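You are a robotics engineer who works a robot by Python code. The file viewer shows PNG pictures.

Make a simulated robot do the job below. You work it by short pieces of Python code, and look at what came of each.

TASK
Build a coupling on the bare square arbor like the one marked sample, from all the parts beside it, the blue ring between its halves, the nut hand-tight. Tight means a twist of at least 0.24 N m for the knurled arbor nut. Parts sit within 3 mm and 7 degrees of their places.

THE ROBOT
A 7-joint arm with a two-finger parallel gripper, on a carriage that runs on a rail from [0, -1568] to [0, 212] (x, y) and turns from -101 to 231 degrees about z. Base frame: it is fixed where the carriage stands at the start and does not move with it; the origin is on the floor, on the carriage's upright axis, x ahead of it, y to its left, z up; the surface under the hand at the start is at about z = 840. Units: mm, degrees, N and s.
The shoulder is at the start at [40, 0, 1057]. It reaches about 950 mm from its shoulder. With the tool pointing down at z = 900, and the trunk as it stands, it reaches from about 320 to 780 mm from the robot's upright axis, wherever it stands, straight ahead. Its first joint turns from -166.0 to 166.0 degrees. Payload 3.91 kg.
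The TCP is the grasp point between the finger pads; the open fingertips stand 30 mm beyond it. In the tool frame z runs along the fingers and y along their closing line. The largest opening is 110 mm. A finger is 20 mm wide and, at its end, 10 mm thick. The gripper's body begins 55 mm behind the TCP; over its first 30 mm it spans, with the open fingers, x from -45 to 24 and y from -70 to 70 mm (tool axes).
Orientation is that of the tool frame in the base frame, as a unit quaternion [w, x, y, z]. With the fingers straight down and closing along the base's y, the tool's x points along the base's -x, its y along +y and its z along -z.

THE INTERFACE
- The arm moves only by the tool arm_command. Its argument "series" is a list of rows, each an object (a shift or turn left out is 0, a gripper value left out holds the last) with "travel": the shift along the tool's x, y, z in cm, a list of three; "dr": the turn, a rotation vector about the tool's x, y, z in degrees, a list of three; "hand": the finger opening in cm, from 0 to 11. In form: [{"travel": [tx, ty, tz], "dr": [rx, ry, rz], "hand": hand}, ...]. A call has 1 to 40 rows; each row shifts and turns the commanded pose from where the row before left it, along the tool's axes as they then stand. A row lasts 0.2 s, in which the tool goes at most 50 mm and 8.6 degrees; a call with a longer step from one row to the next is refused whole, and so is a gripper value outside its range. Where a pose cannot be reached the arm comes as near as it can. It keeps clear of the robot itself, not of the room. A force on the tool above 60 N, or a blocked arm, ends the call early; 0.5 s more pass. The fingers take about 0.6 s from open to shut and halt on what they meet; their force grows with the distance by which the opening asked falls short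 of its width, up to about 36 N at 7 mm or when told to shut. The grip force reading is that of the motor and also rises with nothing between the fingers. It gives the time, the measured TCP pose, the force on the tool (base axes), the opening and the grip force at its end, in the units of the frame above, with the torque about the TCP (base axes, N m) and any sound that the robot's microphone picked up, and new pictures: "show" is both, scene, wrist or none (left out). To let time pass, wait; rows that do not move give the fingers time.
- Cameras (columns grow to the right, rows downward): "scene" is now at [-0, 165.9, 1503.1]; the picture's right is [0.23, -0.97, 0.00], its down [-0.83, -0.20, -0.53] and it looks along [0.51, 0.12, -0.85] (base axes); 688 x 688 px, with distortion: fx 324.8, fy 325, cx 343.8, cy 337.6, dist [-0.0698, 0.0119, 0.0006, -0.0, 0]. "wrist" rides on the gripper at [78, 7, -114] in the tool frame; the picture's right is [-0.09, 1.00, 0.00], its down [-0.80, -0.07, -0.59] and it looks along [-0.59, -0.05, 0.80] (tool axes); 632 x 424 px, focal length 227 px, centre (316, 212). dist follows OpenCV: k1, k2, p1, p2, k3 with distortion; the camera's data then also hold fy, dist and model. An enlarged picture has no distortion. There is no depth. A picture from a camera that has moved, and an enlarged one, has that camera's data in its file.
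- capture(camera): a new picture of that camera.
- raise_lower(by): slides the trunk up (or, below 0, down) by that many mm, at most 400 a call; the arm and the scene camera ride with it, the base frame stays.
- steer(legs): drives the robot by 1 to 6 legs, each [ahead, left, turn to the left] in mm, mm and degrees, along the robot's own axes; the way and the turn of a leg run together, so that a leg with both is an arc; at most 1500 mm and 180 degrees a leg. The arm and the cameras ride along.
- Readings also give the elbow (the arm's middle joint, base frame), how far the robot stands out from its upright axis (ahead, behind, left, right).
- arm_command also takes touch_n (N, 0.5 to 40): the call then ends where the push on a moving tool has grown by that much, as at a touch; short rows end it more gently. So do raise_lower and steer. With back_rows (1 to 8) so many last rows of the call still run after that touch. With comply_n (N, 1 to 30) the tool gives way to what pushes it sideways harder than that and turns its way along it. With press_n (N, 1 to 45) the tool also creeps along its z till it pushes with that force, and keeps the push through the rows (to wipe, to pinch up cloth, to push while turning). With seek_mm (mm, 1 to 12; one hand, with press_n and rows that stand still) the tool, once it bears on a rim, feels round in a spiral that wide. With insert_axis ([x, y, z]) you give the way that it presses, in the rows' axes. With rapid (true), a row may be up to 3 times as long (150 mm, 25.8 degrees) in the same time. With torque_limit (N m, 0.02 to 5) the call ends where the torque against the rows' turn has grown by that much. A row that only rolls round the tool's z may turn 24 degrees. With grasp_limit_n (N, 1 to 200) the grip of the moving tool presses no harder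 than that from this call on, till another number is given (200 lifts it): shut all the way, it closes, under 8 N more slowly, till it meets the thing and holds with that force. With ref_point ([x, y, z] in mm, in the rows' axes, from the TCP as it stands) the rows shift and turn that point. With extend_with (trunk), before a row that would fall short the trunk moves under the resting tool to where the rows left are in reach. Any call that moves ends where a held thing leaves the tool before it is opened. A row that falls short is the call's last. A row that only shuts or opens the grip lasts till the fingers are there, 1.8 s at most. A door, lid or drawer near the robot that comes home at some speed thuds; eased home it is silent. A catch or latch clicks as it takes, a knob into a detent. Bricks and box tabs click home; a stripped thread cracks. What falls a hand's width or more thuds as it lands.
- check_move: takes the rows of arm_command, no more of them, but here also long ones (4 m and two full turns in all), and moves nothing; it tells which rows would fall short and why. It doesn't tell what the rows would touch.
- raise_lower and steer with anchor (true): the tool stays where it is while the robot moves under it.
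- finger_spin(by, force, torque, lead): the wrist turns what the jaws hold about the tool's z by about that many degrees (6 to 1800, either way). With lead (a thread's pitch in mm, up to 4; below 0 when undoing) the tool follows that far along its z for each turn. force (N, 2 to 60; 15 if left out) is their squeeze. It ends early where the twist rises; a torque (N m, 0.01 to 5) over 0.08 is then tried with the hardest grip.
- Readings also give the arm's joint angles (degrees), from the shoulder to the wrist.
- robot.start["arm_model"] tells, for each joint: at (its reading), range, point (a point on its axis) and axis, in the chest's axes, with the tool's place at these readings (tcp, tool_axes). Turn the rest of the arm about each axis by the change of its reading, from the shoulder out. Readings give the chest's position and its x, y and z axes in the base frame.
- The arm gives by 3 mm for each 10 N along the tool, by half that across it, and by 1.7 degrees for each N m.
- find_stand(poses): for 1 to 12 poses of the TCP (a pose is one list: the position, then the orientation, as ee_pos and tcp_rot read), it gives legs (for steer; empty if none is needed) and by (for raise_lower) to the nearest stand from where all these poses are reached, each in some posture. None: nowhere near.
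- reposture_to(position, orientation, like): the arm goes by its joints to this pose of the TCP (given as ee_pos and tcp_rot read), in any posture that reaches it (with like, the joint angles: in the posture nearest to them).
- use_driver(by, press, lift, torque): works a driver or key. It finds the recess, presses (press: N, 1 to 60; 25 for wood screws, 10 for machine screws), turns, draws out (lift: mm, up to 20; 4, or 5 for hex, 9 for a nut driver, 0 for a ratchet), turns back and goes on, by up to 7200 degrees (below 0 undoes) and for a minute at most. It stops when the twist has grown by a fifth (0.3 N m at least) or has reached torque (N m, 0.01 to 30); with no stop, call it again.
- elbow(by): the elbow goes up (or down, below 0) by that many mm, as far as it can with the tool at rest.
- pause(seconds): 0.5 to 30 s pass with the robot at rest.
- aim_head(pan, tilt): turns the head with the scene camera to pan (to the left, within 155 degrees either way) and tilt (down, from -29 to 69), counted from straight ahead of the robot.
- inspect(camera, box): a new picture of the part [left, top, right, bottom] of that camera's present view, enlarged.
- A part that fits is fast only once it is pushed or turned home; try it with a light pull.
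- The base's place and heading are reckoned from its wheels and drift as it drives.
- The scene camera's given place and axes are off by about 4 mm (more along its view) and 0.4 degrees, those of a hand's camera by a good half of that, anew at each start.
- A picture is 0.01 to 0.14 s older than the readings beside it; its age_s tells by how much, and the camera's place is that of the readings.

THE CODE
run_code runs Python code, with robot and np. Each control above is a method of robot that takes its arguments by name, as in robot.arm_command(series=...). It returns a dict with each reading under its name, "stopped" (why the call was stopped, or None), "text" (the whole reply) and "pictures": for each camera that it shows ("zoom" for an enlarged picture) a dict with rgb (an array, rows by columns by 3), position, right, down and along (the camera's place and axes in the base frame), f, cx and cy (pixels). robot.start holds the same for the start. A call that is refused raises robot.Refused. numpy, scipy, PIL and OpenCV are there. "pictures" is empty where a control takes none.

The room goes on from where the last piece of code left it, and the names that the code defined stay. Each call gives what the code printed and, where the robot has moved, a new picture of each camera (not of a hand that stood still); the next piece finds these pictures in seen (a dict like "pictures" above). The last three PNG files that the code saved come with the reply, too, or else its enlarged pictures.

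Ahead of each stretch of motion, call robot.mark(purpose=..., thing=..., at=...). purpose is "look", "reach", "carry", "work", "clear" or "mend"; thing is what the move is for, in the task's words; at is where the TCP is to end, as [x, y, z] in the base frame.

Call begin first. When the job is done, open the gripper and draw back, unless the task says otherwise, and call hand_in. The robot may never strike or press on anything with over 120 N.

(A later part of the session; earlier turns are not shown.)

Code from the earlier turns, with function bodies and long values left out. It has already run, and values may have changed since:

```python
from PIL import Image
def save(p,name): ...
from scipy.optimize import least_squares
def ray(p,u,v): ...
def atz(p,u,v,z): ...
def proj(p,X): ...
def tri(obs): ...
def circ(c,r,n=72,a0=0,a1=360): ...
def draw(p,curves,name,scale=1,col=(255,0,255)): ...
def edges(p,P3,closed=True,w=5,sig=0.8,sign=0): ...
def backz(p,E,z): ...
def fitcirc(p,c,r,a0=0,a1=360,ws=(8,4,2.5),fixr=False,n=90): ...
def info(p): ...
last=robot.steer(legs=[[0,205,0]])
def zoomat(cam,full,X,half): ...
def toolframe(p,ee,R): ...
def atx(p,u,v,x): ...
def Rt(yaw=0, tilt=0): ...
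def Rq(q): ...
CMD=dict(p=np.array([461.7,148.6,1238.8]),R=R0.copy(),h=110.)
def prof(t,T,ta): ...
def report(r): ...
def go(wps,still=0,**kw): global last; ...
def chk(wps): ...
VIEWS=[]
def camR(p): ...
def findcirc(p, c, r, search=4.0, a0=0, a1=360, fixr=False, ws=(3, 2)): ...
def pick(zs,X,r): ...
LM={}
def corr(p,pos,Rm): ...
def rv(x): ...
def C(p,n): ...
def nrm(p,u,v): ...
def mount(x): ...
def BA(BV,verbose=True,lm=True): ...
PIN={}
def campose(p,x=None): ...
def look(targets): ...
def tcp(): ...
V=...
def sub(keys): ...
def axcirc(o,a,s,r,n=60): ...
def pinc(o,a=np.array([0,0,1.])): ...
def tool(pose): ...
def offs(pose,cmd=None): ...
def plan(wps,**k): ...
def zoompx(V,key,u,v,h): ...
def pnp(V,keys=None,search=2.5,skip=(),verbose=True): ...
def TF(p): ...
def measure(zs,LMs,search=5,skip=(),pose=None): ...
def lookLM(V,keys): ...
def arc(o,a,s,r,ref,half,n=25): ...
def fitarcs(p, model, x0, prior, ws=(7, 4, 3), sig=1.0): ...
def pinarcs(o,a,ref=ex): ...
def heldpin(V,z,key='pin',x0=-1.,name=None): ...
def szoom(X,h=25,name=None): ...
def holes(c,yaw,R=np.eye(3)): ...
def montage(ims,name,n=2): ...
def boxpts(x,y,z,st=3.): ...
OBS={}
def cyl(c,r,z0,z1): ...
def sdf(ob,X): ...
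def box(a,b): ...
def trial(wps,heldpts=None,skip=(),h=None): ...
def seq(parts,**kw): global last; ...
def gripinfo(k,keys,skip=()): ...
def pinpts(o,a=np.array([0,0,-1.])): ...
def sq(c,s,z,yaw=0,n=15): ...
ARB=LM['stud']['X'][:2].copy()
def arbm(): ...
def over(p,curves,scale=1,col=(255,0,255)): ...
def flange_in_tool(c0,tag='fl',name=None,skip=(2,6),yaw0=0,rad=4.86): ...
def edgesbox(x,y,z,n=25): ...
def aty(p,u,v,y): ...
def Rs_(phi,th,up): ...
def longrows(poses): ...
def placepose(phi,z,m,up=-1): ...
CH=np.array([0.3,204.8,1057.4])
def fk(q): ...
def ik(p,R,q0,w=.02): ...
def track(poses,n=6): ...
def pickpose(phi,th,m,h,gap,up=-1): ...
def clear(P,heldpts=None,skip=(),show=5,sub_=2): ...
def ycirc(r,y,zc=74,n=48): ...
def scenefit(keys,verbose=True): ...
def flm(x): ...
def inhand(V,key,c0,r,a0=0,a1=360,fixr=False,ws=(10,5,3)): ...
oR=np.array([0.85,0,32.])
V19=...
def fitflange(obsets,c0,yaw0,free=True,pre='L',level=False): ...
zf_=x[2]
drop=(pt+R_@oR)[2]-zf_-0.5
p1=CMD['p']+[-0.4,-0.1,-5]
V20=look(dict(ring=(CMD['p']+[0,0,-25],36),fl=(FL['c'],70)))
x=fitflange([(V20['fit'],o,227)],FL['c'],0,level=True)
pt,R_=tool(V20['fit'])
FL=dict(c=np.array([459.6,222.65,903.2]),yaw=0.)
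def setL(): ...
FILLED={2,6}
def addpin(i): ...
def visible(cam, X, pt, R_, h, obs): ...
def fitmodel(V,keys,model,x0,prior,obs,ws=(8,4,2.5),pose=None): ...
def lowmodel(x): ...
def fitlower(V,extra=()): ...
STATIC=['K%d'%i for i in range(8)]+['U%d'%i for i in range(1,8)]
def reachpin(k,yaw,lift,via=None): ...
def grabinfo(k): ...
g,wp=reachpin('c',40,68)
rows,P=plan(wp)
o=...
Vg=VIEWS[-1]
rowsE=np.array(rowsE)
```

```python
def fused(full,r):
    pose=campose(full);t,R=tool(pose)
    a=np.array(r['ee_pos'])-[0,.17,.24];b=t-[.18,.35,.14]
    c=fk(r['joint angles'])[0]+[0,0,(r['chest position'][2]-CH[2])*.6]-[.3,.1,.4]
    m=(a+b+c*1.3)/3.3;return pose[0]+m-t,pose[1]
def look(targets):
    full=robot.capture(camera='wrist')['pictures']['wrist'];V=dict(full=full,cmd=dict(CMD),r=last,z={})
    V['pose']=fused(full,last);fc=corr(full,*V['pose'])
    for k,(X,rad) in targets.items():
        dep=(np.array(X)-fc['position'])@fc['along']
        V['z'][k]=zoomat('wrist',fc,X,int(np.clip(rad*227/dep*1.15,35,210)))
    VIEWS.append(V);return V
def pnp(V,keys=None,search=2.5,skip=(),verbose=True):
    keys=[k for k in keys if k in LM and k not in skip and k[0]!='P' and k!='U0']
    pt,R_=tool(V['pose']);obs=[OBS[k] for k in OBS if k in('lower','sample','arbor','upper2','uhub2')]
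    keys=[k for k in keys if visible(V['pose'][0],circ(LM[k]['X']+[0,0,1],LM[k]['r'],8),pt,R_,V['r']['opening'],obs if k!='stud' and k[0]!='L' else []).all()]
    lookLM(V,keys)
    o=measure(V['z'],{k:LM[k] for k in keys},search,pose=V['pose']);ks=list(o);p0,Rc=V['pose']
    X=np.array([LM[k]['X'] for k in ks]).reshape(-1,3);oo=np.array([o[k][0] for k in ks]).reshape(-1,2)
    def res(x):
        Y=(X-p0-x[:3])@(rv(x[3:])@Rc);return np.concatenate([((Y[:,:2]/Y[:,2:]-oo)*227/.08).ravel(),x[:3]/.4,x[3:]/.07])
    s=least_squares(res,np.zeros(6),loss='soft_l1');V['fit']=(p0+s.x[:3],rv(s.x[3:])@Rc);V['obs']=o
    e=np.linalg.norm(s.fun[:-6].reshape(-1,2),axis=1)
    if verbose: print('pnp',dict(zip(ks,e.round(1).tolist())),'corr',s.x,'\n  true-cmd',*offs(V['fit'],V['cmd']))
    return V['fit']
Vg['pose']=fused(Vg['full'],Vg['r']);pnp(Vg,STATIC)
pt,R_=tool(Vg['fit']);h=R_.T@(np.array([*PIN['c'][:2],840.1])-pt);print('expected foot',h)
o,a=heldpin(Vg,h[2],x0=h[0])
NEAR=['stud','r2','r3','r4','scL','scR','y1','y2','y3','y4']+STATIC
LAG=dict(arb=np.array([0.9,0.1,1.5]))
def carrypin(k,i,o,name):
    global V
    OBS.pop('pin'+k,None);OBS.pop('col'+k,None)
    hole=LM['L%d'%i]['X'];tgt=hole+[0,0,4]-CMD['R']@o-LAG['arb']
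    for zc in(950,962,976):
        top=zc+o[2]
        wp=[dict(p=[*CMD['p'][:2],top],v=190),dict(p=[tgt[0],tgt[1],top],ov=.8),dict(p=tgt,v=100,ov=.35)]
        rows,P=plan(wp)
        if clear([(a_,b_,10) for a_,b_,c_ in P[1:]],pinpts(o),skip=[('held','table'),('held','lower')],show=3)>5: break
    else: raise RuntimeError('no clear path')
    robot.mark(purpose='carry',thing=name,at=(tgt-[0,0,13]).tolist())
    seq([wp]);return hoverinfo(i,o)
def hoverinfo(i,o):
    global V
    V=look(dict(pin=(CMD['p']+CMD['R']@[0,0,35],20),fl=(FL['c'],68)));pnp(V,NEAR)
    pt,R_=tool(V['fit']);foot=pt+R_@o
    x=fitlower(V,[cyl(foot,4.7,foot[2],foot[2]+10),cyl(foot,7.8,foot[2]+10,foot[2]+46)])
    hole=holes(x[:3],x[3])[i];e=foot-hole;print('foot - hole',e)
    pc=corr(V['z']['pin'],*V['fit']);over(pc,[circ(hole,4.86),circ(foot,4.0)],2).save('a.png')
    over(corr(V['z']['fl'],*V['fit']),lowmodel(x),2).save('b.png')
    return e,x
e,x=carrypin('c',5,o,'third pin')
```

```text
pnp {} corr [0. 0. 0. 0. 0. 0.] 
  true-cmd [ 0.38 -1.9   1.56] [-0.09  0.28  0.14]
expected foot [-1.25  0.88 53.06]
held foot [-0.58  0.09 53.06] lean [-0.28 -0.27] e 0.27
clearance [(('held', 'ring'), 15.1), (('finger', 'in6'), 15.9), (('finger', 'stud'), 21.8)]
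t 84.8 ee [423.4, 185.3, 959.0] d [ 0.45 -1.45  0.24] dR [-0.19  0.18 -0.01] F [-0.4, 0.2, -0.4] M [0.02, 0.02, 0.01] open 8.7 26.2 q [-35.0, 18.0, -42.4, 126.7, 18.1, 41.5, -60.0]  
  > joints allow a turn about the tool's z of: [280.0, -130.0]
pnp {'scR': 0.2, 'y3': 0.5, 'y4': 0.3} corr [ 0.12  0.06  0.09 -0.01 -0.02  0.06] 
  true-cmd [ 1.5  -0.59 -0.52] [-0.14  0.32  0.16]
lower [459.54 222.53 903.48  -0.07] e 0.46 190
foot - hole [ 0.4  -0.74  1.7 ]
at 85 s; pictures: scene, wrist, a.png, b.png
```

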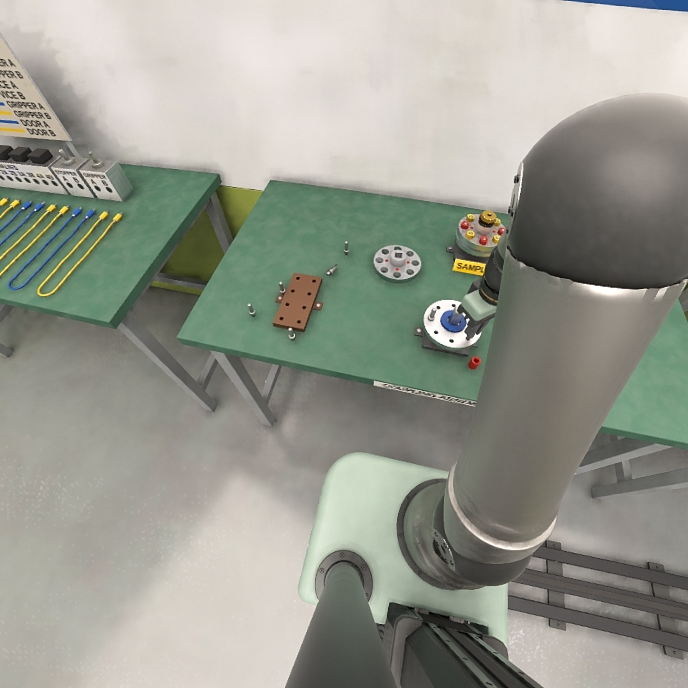

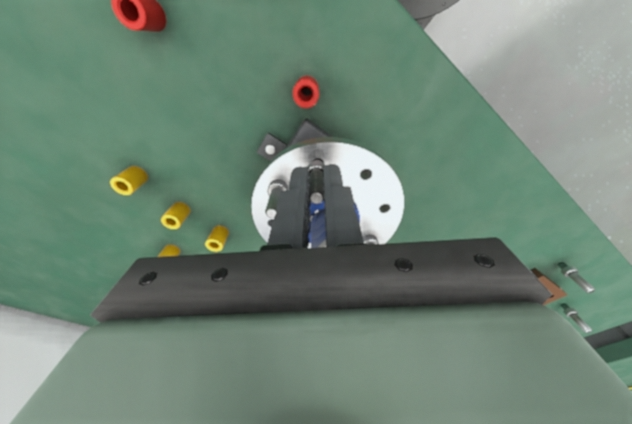

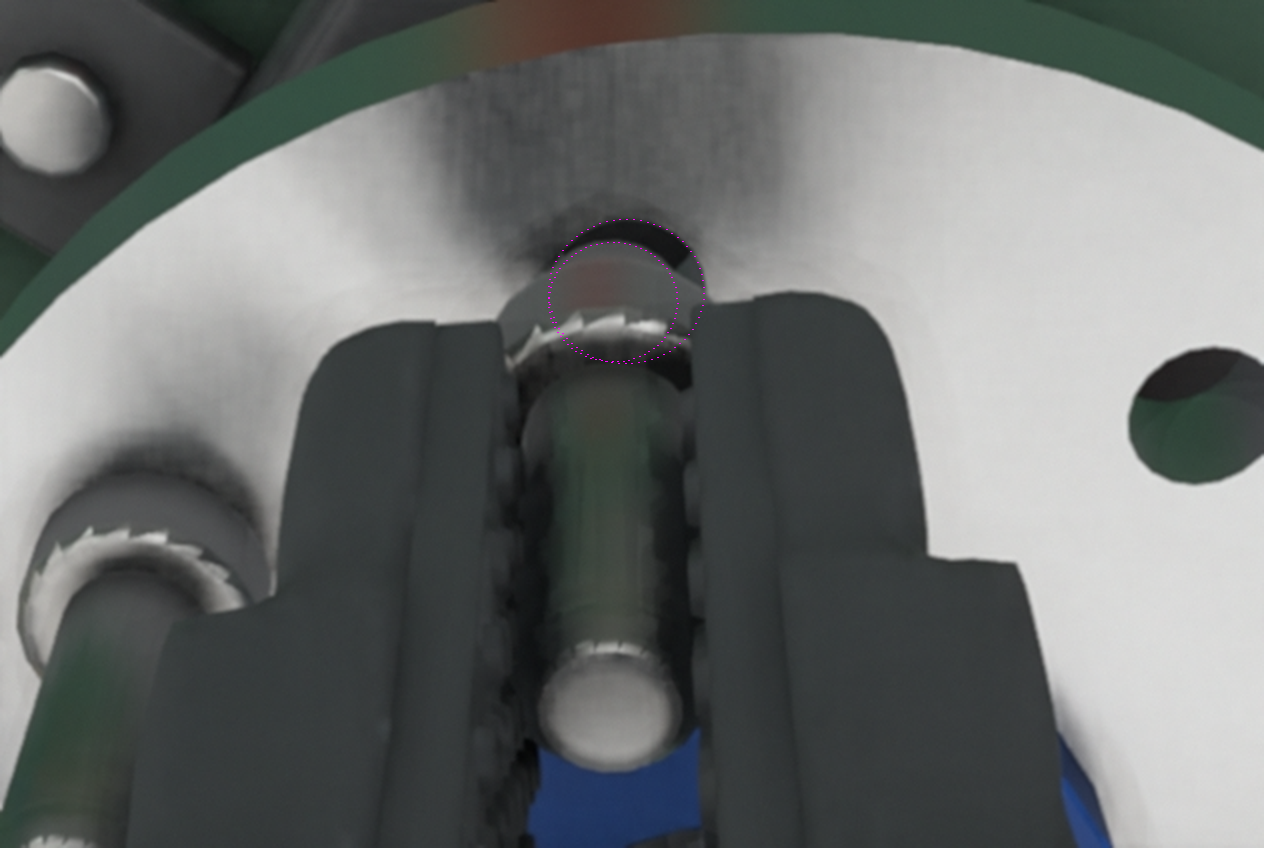

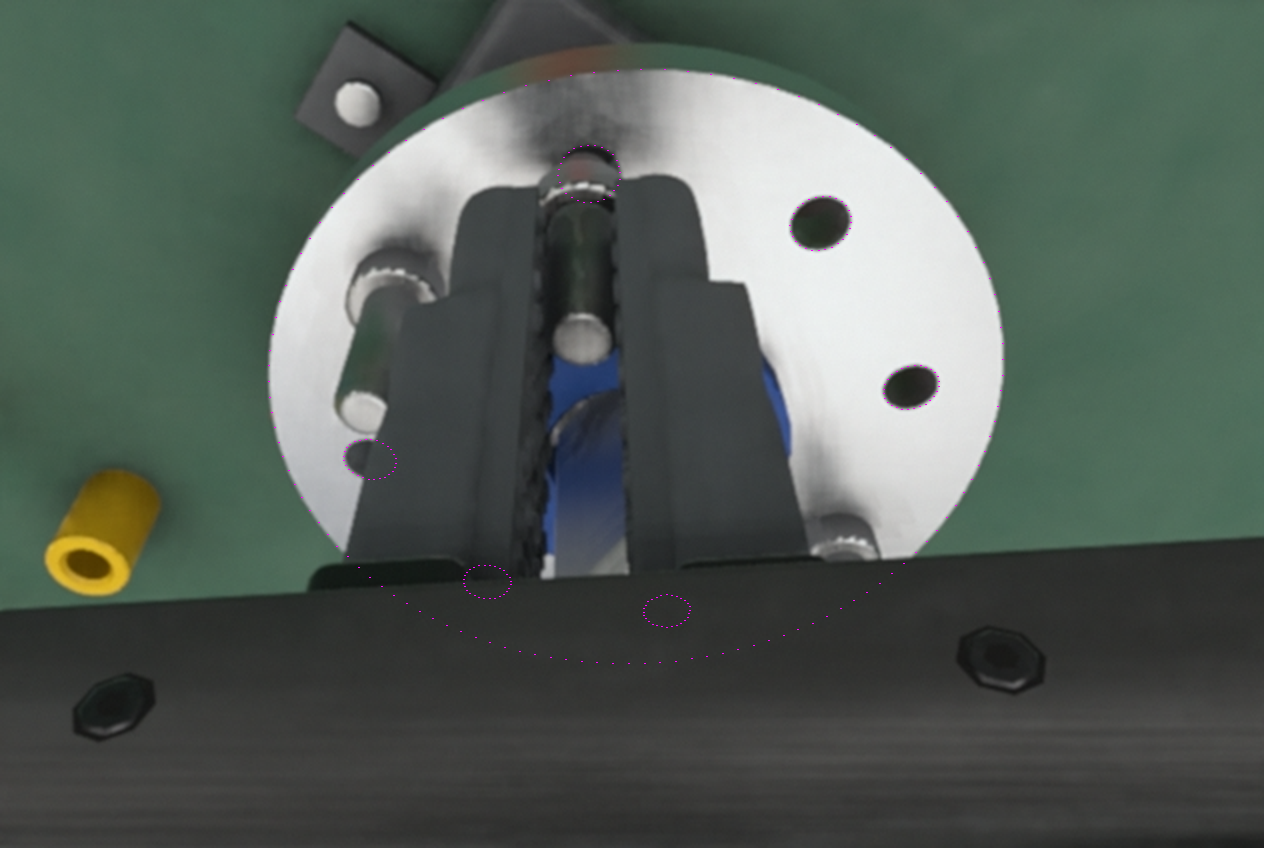

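```python
def insert(i,o,e,depth=9.3,bias=(0.25,0),tn=6):
    global V
    lat=-e[:2]-np.array(bias);d1=max(0,e[2]-1.5)
    p1=CMD['p']+[lat[0],lat[1],-d1]
    seq([[dict(p=p1,v=20,ta=.15),dict(p=p1+[0,0,-(e[2]-d1+depth)],v=16,ta=.2,ov=0.05)]],touch_n=tn)
    V=look(dict(pin=(CMD['p']+CMD['R']@[0,0,35],20),fl=(FL['c'],68)));pnp(V,NEAR,verbose=False)
    pt,R_=tool(V['fit']);foot=pt+R_@o
    x=fitlower(V,[cyl(foot,7.8,foot[2]+10,foot[2]+46),cyl(foot,6,foot[2],foot[2]+12)])
    e2=foot-holes(x[:3],x[3])[i];print('foot - hole',e2,'true-cmd',offs(V['fit'])[0]);save(V['z']['pin'],'a.png')
    return e2,x
e2,x=insert(5,o,e)
```

```text
t 86.4 ee [424.5, 187.7, 948.0] d [2.2  0.2  0.24] dR [-0.19  0.18 -0.01] F [0.0, -0.1, -0.6] M [0.01, 0.01, -0.01] open 8.7 26.3 q [-34.0, 19.2, -41.3, 127.3, 19.5, 40.0, -61.0]  
  > joints allow a turn about the tool's z of: [280.0, -130.0]
lower [459.47 222.45 903.28  -0.03] e 0.59 165
foot - hole [ 0.03  0.58 -8.43] true-cmd [ 1.64 -0.13  0.15]
at 86 s; pictures: scene, wrist, a.png
```

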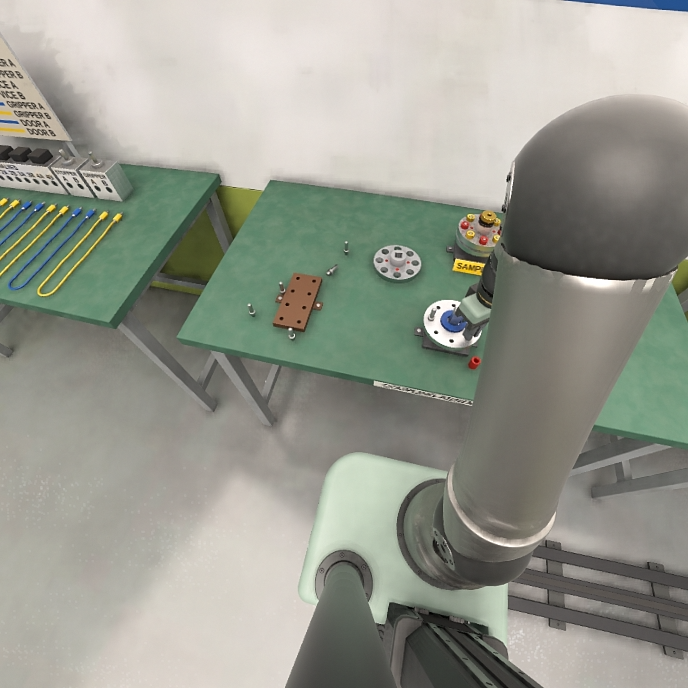

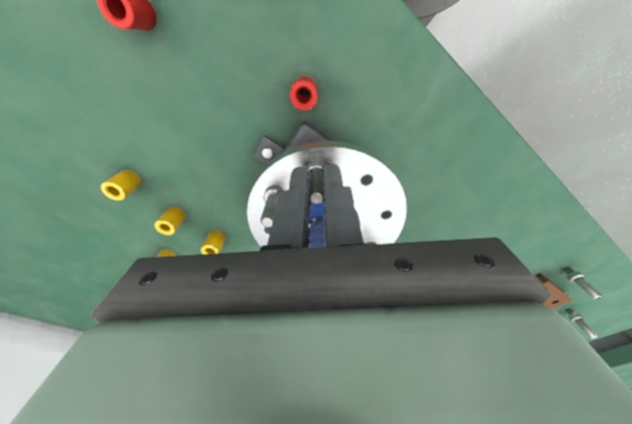

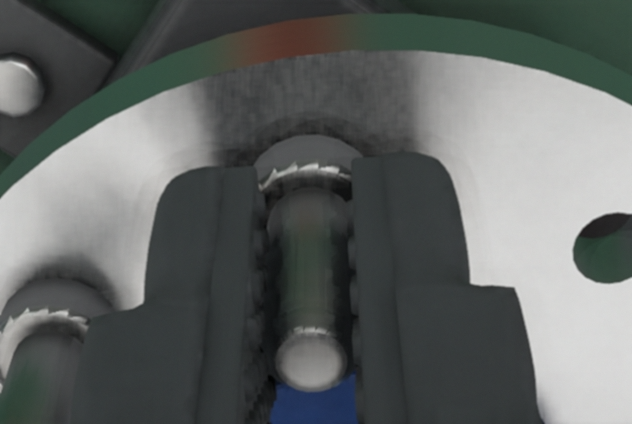

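```python
def carrypin(k,i,o,name):
    OBS.pop('pin'+k,None);OBS.pop('col'+k,None)
    hole=LM['L%d'%i]['X'];tgt=hole+[0,0,4.5]-CMD['R']@o-LAG['arb']
    for zc in(950,962,976):
        top=zc+o[2]
        wp=[dict(p=[*CMD['p'][:2],top],v=190),dict(p=[tgt[0],tgt[1],top],ov=.8),dict(p=tgt,v=100,ov=.35)]
        rows,P=plan(wp)
        if clear([(a_,b_,10) for a_,b_,c_ in P[1:]],pinpts(o),skip=[('held','table'),('held','lower')],show=3)>6: break
    else: raise RuntimeError('no clear path')
    robot.mark(purpose='carry',thing=name,at=(tgt-[0,0,13]).tolist())
    seq([wp]);return hoverinfo(i,o)
def pincycle(prev,prevname,k,i,yaw,name,lag=(0.4,-1.4,1.0)):
    global e,e2,x,o
    robot.mark(purpose='clear',thing=prevname,at=CMD['p'].tolist())
    seq([19]);addpin(prev)
    g=np.array([*PIN[k][:2],892.5])-lag
    for zc in(985,1005):
        wp=[dict(p=[*CMD['p'][:2],zc],v=150),dict(p=[*g[:2],960],R=Rt(yaw),h=26,ov=.3),dict(p=g,v=110,ov=.4)]
        rows,P=plan(wp)
        if clear(P[1:],skip=['in%d'%prev,'ic%d'%prev],show=3)>4.5 and clear(P[1:6],show=1)>3: break
    else: raise RuntimeError('no clear path')
    robot.mark(purpose='reach',thing=name,at=g.tolist())
    seq([wp,'s',3])
    assert 8<last['opening']<10 and not last['stopped']
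    Vg,o,h=grabinfo(k);Image.open('a.png').save('c.png')
    assert np.linalg.norm(o[:2]-h[:2])<2.5
    e,x=carrypin(k,i,o,name)
    assert np.linalg.norm(e[:2])<3 and e[2]>1.2
    Image.open('a.png').save('b.png')
    e2,x=insert(i,o,e*[.8,.8,1],depth=9.8)
    FL['c'][:2]=x[:2];FL['yaw']=x[3];setL()
LAG['arb']=np.array([1.3,-0.1,0.2])
pincycle(5,'third pin','b',4,40,'fourth pin')
```

```text
t 86.9 ee [424.5, 187.7, 947.9] d [2.2  0.2  0.14] dR [-0.19  0.18 -0.01] F [-0.7, 0.4, 0.2] M [-0.01, -0.03, 0.02] open 18.8 0.0 q [-34.0, 19.2, -41.3, 127.3, 19.5, 40.0, -61.0]  
  > mean force: [0.19, -0.07, -0.08]
  > joints allow a turn about the tool's z of: [280.0, -130.0]
clearance [(('finger', 'colb'), 5.3), (('finger', 'pinb'), 6.6), (('finger', 'rack'), 7.1)]
clearance [(('finger', 'in5'), 3.1)]
t 91.7 ee [369.2, 584.8, 893.6] d [-0.   0.   2.1] dR [0.18 0.19 0.13] F [0.2, 0.5, -0.7] M [0.01, -0.01, 0.0] open 8.5 26.8 q [-69.6, 37.1, -27.0, 106.1, 24.3, 42.6, -11.0]  
  > mean force: [-0.19, 0.14, -0.15]
  > joints allow a turn about the tool's z of: [210.0, -230.0]
pnp {} corr [0. 0. 0. 0. 0. 0.] 
  true-cmd [ 1.33 -0.66  1.24] [0.09 0.35 0.14]
expected foot [ 0.99 -0.23 52.64]
held foot [ 1.45  0.06 52.64] lean [-0.36  0.  ] e 0.19
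clearance [(('finger', 'in5'), 16.9), (('held', 'ring'), 17.0), (('finger', 'arbor'), 19.5)]
t 95.4 ee [411.5, 222.6, 960.1] d [ 2.05 -1.04 -0.04] dR [-0.19  0.18 -0.01] F [-0.2, -0.8, 0.2] M [-0.01, 0.02, 0.0] open 8.5 26.8 q [-43.4, 16.2, -45.0, 129.1, 17.3, 40.8, -53.8]  
  > joints allow a turn about the tool's z of: [270.0, -130.0]
pnp {'r2': 0.2, 'y2': 0.1, 'y3': 0.1, 'y4': 0.2} corr [-0.1   0.15 -0.23  0.04  0.04 -0.06] 
  true-cmd [ 0.89 -0.51  0.01] [-0.12  0.29  0.07]
lower [459.41 222.51 903.52  -0.05] e 0.33 139
foot - hole [-0.48 -0.43  4.  ]
t 97.0 ee [411.8, 223.9, 947.0] d [ 2.21 -0.09  0.66] dR [-0.08  0.22  0.13] F [-0.4, -0.1, -0.9] M [-0.01, -0.01, 0.01] open 8.5 26.3 q [-41.7, 18.0, -43.4, 129.6, 19.5, 38.9, -55.8]  
  > joints allow a turn about the tool's z of: [270.0, -130.0]
lower [459.4  222.46 903.54   0.06] e 0.4 112
foot - hole [ 0.11  0.01 -9.5 ] true-cmd [ 1.29 -0.64  0.33]
at 97 s; pictures: scene, wrist, c.png, b.png, a.png
```

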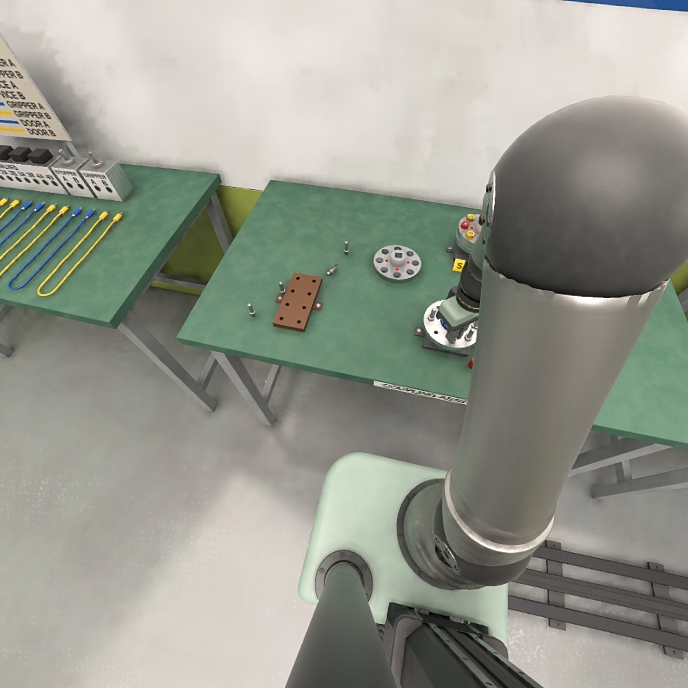

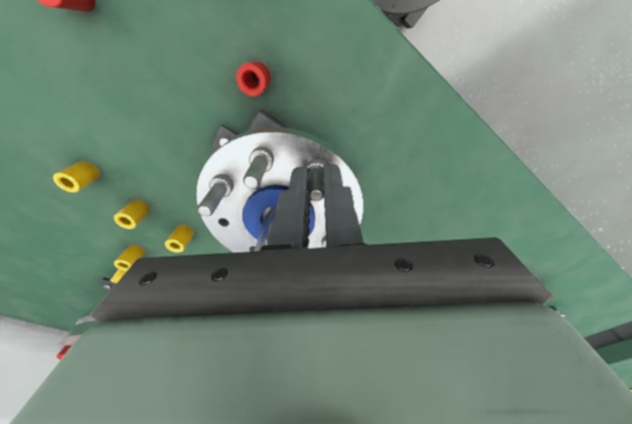

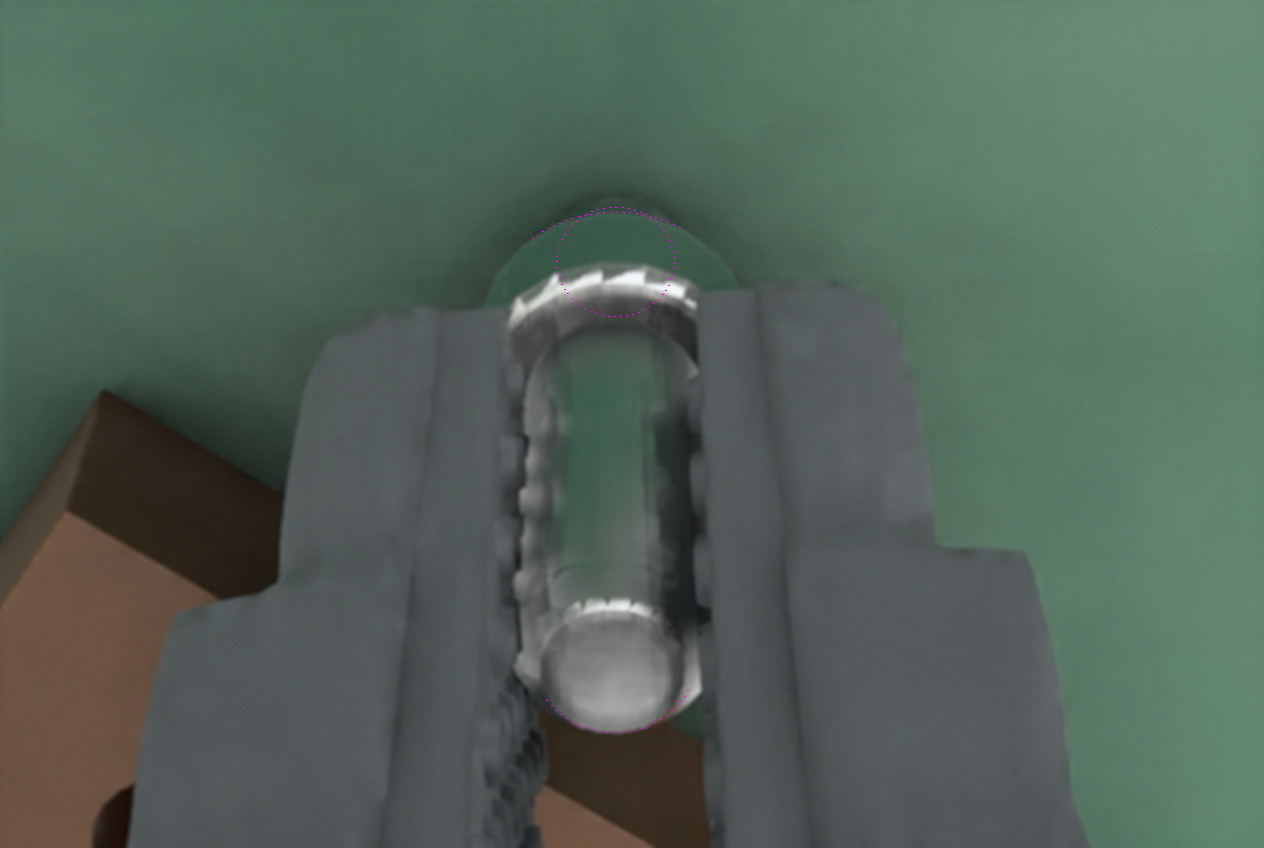

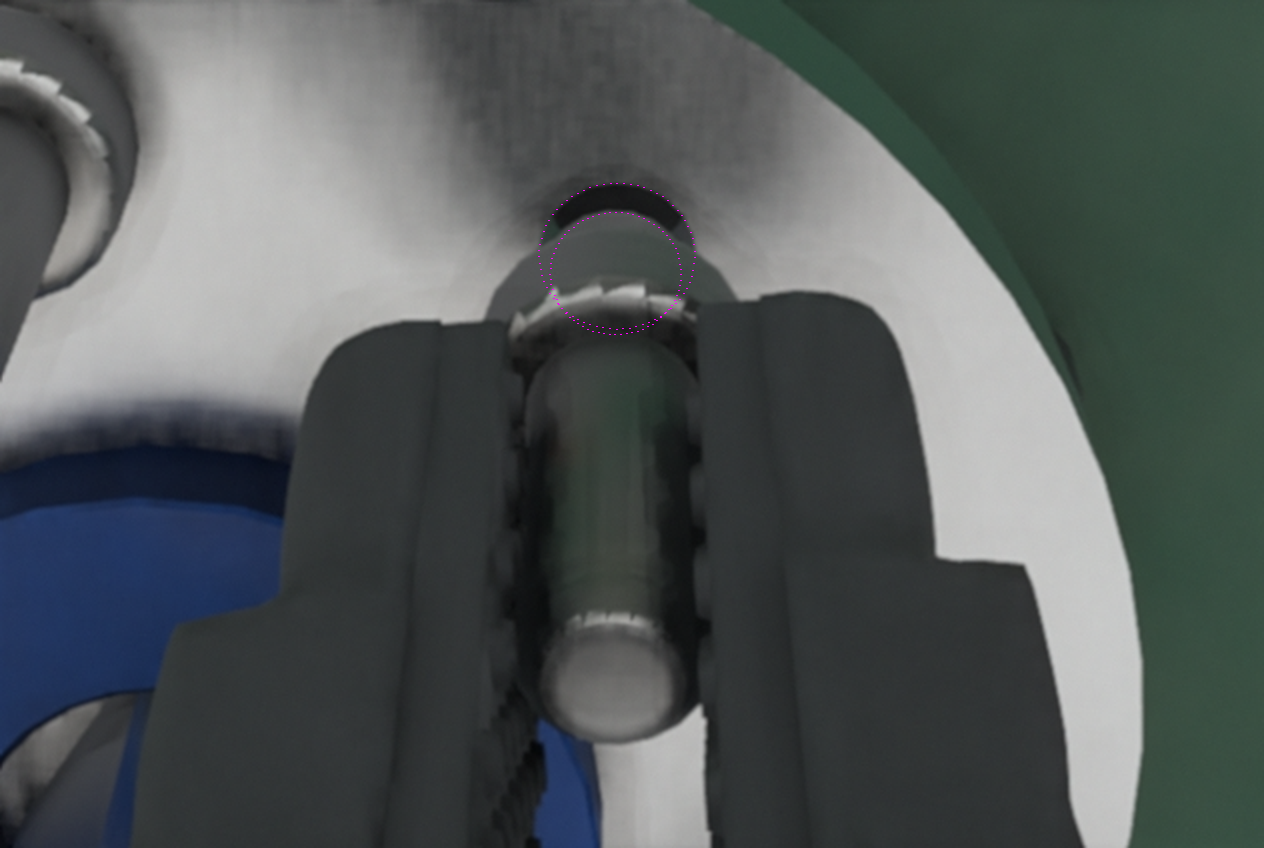

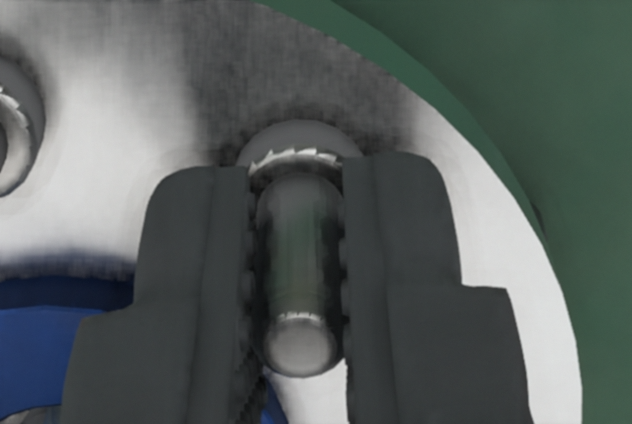

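```python
FL['c'][2]=903.35;setL();LAG['arb']=np.array([1.1,-0.3,0.3])
pincycle(4,'fourth pin','a',7,40,'fifth pin',lag=(0.9,-1.0,1.2))
```

```text
t 97.6 ee [411.5, 223.3, 947.1] d [ 1.91 -0.69  0.76] dR [-0.08  0.22  0.13] F [0.1, -0.3, 0.1] M [0.01, -0.01, -0.01] open 18.8 0.1 q [-41.8, 18.0, -43.4, 129.6, 19.4, 38.9, -55.7]  
  > mean force: [0.15, -0.13, -0.17]
  > joints allow a turn about the tool's z of: [270.0, -130.0]
clearance [(('finger', 'cola'), 5.1), (('finger', 'pina'), 6.4), (('finger', 'in5'), 12.7)]
clearance [(('finger', 'in4'), 3.4)]
t 103.1 ee [414.5, 701.9, 892.9] d [ 1.23 -1.85  1.6 ] dR [ 0.14  0.29 -0.01] F [-0.3, 0.1, 0.5] M [0.0, 0.0, -0.01] open 8.9 26.3 q [-70.4, 52.2, -29.4, 77.7, 27.8, 57.3, -4.6]  
  > mean force: [0.12, 0.02, 0.23]
  > joints allow a turn about the tool's z of: [190.0, -220.0]
pnp {'K1': 0.4, 'K2': 0.2, 'K3': 0.3, 'K4': 0.5, 'K5': 0.3, 'K6': 0.1, 'K7': 0.1} corr [ 0.38 -0.32 -0.29  0.    0.02  0.1 ] 
  true-cmd [ 1.53 -2.46  0.87] [0.17 0.33 0.07]
expected foot [-0.59  1.21 52.07]
held foot [-0.77 -0.07 52.07] lean [-0.33 -0.05] e 0.24
clearance [(('finger', 'stud'), 8.7), (('held', 'arbor'), 11.0), (('held', 'ring'), 14.1)]
t 108.3 ee [494.2, 186.3, 960.9] d [ 1.14 -0.7   1.28] dR [ 0.11  0.04 -0.12] F [0.8, 0.1, -0.5] M [-0.01, 0.0, 0.0] open 8.9 26.6 q [-30.9, 27.0, -40.9, 113.9, 23.8, 47.6, -63.2]  
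  > joints allow a turn about the tool's z of: [270.0, -180.0]
pnp {'stud': 0.1, 'y1': 0.5, 'y2': 0.4, 'y3': 0.5, 'y4': 0.4} corr [-0.03 -0.15  0.12 -0.05 -0.04  0.01] 
  true-cmd [ 1.03 -2.07  0.99] [ 0.08  0.16 -0.07]
lower [459.43 222.41 903.57   0.07] e 0.43 152
foot - hole [-0.26 -1.66  4.96]
t 110.0 ee [493.7, 186.5, 945.1] d [ 0.68 -1.83  0.24] dR [ 0.07  0.15 -0.12] F [0.1, 0.2, 0.3] M [0.01, 0.01, -0.03] open 8.9 26.3 q [-30.0, 28.5, -39.6, 114.5, 25.0, 45.8, -63.9]  
  > joints allow a turn about the tool's z of: [270.0, -180.0]
lower [459.4  222.36 903.42   0.22] e 0.44 124
foot - hole [ -0.49   0.33 -10.  ] true-cmd [ 0.97 -1.32  0.64]
at 110 s; pictures: scene, wrist, c.png, b.png, a.png
```

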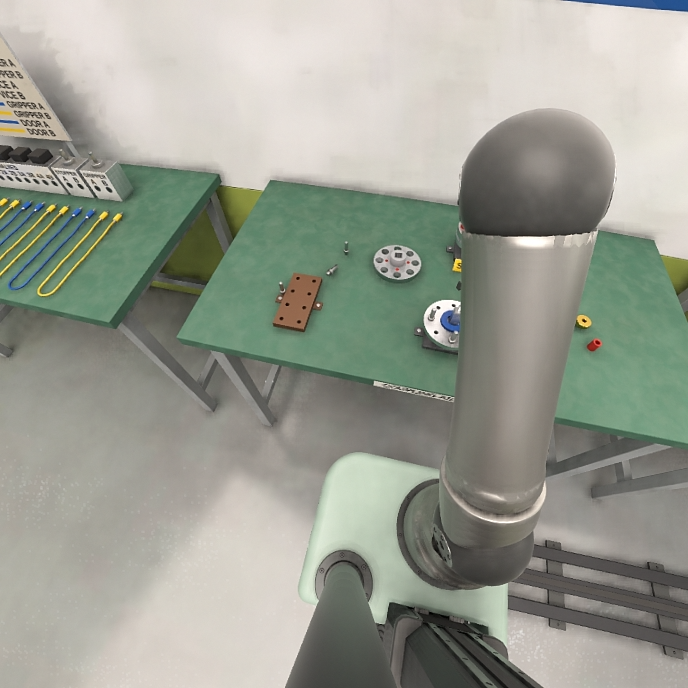

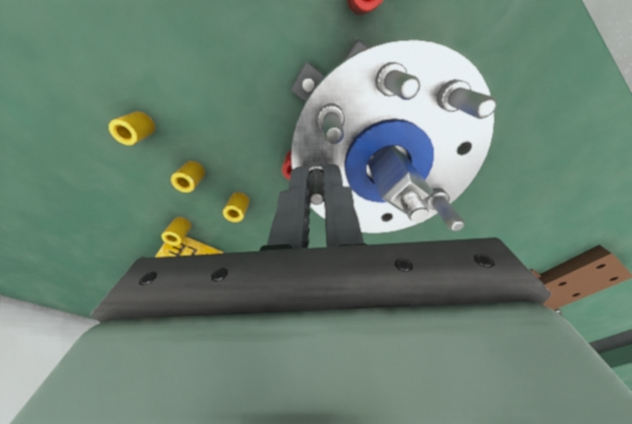

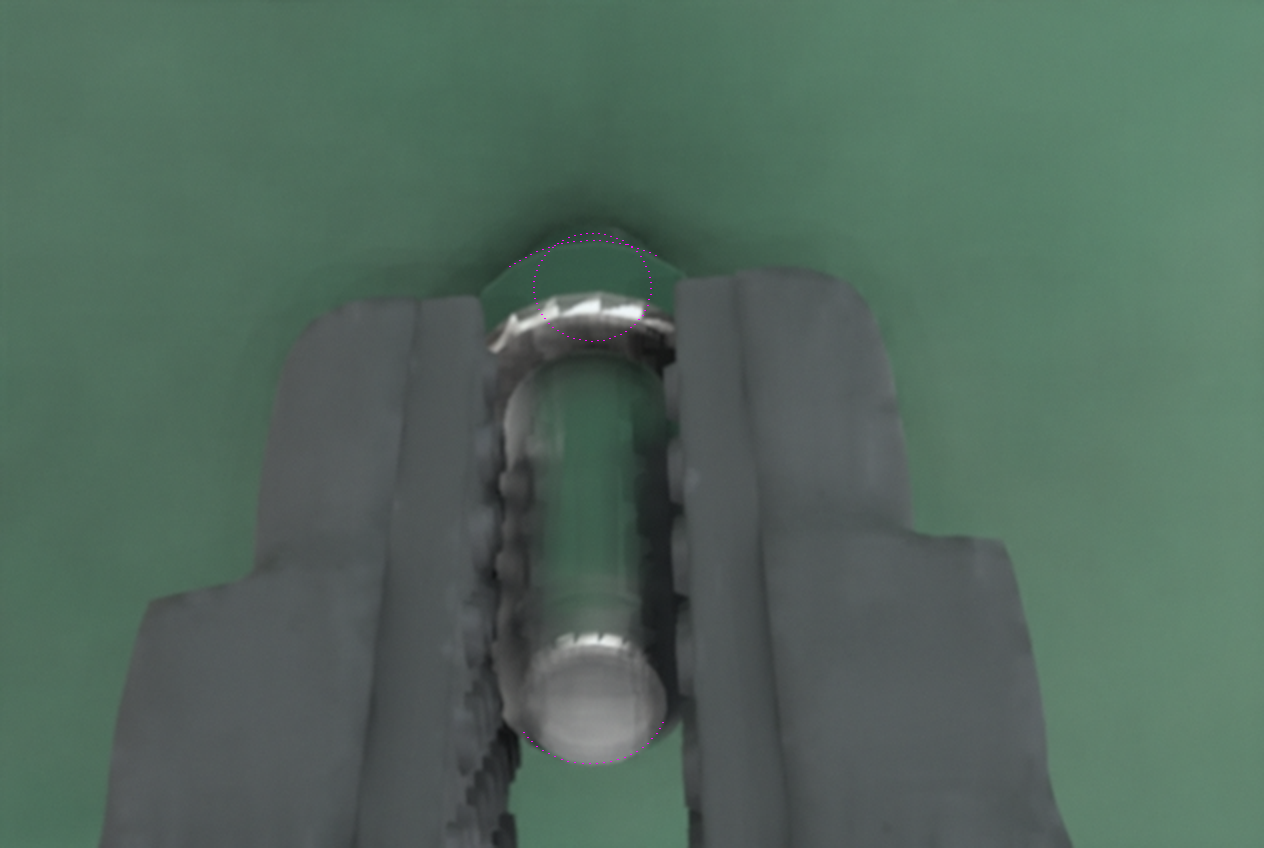

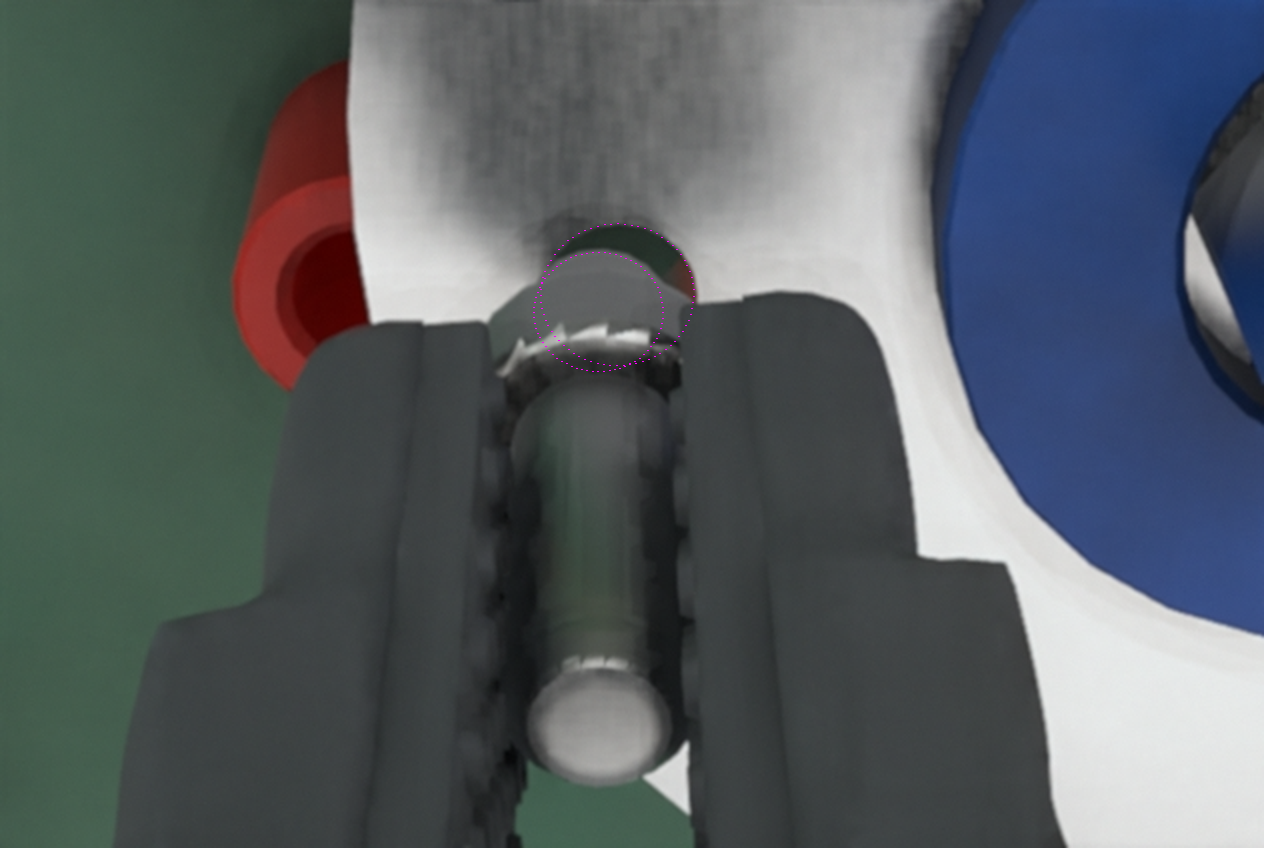

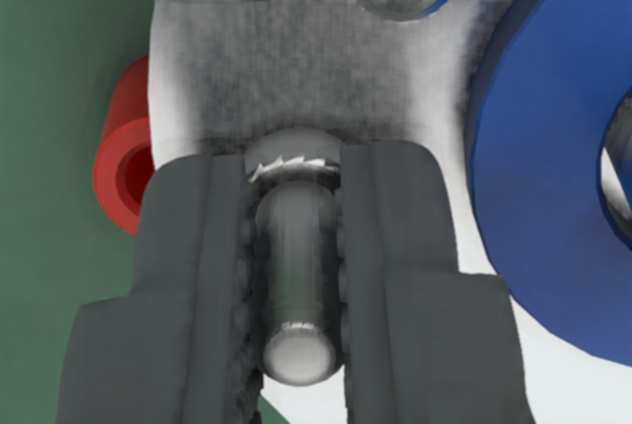

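```python
LAG['arb']=np.array([1.0,-1.1,0.7])
pincycle(7,'fifth pin','e',0,40,'sixth pin',lag=(1.2,-1.9,0.9))
```

```text
t 110.5 ee [493.7, 186.5, 945.1] d [ 0.68 -1.83  0.24] dR [-0.04  0.11 -0.12] F [-1.3, -0.5, 0.0] M [-0.02, -0.04, -0.01] open 18.6 0.0 q [-30.0, 28.5, -39.6, 114.5, 25.0, 45.7, -63.9]  
  > mean force: [-0.23, 0.29, 0.06]
  > joints allow a turn about the tool's z of: [270.0, -180.0]
clearance [(('finger', 'cole'), 4.7), (('finger', 'arbor'), 5.2), (('finger', 'pine'), 5.6)]
clearance [(('finger', 'in7'), 2.4)]
clearance [(('finger', 'cole'), 4.7), (('finger', 'pine'), 5.6), (('finger', 'rack'), 6.9)]
clearance [(('finger', 'in7'), 2.4)]
Traceback (most recent call last):
  File "code58", line 3, in <module>
    pincycle(7,'fifth pin','e',0,40,'sixth pin',lag=(1.2,-1.9,0.9))
    ~~~~~~~~^^^^^^^^^^^^^^^^^^^^^^^^^^^^^^^^^^^^^^^^^^^^^^^^^^^^^^^
  File "code56", line 22, in pincycle
    else: raise RuntimeError('no clear path')
          ^^^^^^^^^^^^^^^^^^^^^^^^^^^^^^^^^^^
RuntimeError: no clear path
at 111 s; pictures: scene, wrist
```

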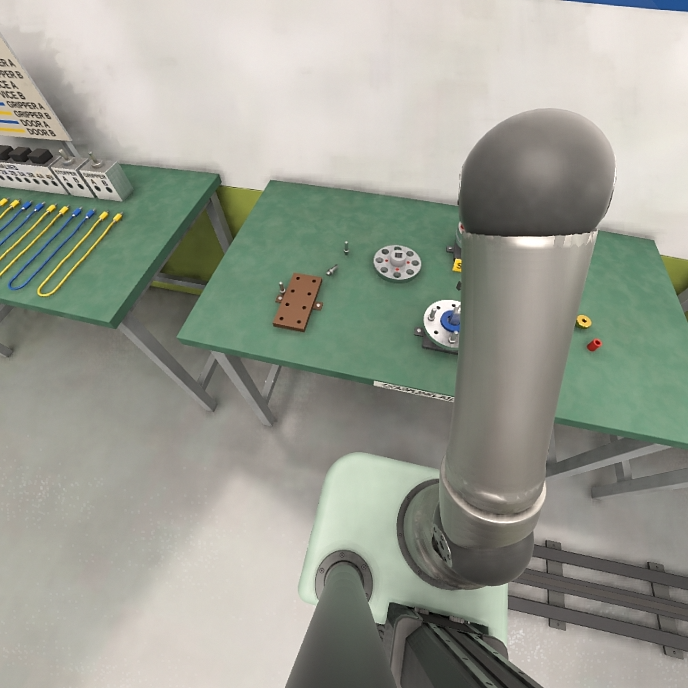

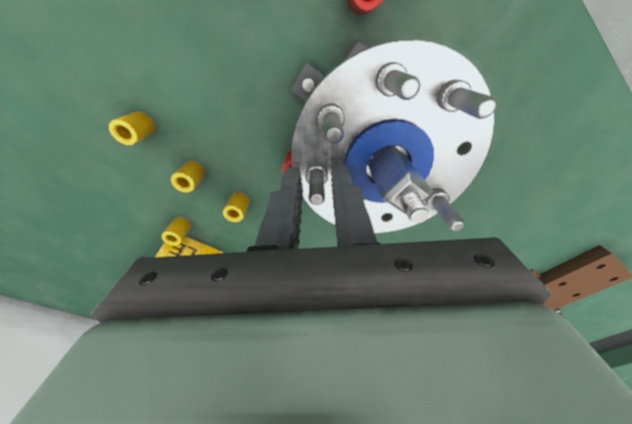

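```python
def pincycle(prev,prevname,k,i,yaw,name,lag=(0.4,-1.4,1.0),release=True):
    global e,e2,x,o
    if release:
        robot.mark(purpose='clear',thing=prevname,at=CMD['p'].tolist())
        seq([19]);addpin(prev)
    g=np.array([*PIN[k][:2],892.5])-lag
    for zc in(990,1005):
        wp=[dict(p=[*CMD['p'][:2],zc],v=150),dict(p=[*g[:2],960],R=Rt(yaw),h=26,ov=.3),dict(p=g,v=110,ov=.4)]
        rows,P=plan(wp)
        if clear(P[1:],skip=['in%d'%prev,'ic%d'%prev,'col'+k,'pin'+k,'rack'],show=3)>8 and clear(P[1:6],show=1)>clear(P[:1],show=1)-.4: break
    else: raise RuntimeError('no clear path')
    robot.mark(purpose='reach',thing=name,at=g.tolist())
    seq([wp,'s',3])
    assert 8<last['opening']<10 and not last['stopped']
    Vg,o,h=grabinfo(k)
    assert np.linalg.norm(o[:2]-h[:2])<2.5
    e,x=carrypin(k,i,o,name)
    assert np.linalg.norm(e[:2])<3 and e[2]>1.2
    Image.open('a.png').save('b.png')
    e2,x=insert(i,o,e*[.75,.75,1],depth=9.8,bias=(.1,0))
    FL['c'][:2]=x[:2];FL['yaw']=x[3];setL()
pincycle(7,'fifth pin','e',0,40,'sixth pin',lag=(1.2,-1.9,0.9),release=False)
```

```text
clearance [(('finger', 'arbor'), 9.0), (('finger', 'stud'), 9.2), (('finger', 'in2'), 18.5)]
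clearance [(('finger', 'in7'), 2.4)]
clearance [(('finger', 'in7'), 2.4)]
t 115.7 ee [496.7, 652.6, 891.4] d [ 0.93 -0.78 -0.2 ] dR [-0.29  0.14 -0.12] F [0.8, -0.2, 0.9] M [0.01, 0.01, 0.03] open 8.9 25.7 q [-61.4, 55.0, -30.3, 72.5, 28.4, 60.1, -12.2]  
  > mean force: [-0.08, -0.31, -0.15]
  > joints allow a turn about the tool's z of: [200.0, -200.0]
pnp {'K0': 1.0, 'K1': 0.5, 'K2': 0.3, 'K3': 0.6, 'K4': 1.0, 'K5': 0.2} corr [-0.07 -0.2  -0.22 -0.02 -0.02  0.06] 
  true-cmd [ 0.77 -1.49 -0.53] [-0.27  0.22 -0.09]
expected foot [-0.37 -0.53 50.97]
held foot [-0.24 -0.19 50.97] lean [0.33 0.31] e 0.36
clearance [(('held', 'ring'), 14.0), (('held', 'rack'), 14.4), (('finger', 'arbor'), 17.3)]
t 120.0 ee [510.1, 222.6, 958.4] d [ 2.   -1.04  0.28] dR [ 0.11  0.04 -0.01] F [0.4, -1.2, -0.3] M [-0.03, -0.03, 0.01] open 8.9 26.9 q [-33.2, 28.9, -38.8, 110.9, 23.9, 48.4, -58.3]  
  > joints allow a turn about the tool's z of: [260.0, -190.0]
pnp {'stud': 0.2, 'y1': 0.2, 'y2': 0.4, 'y3': 0.3, 'y4': 0.1} corr [-0.01 -0.01 -0.2   0.04 -0.05  0.06] 
  true-cmd [ 2.57 -1.48 -0.39] [ 0.04  0.04 -0.07]
lower [459.54 222.46 903.37   0.18] e 0.4 180
foot - hole [ 1.39 -0.41  3.39]
t 121.7 ee [508.7, 222.4, 945.7] d [ 1.75 -1.55  0.77] dR [ 0.11  0.04 -0.01] F [1.0, -0.5, 0.5] M [0.0, -0.02, 0.0] open 8.9 26.0 q [-32.4, 29.9, -37.7, 111.7, 24.8, 46.6, -59.0]  
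  > joints allow a turn about the tool's z of: [260.0, -190.0]
lower [459.47 222.42 903.67   0.28] e 0.28 146
foot - hole [ -0.32   0.05 -10.13] true-cmd [ 1.98 -1.33 -0.42]
at 122 s; pictures: scene, wrist, b.png, a.png
```

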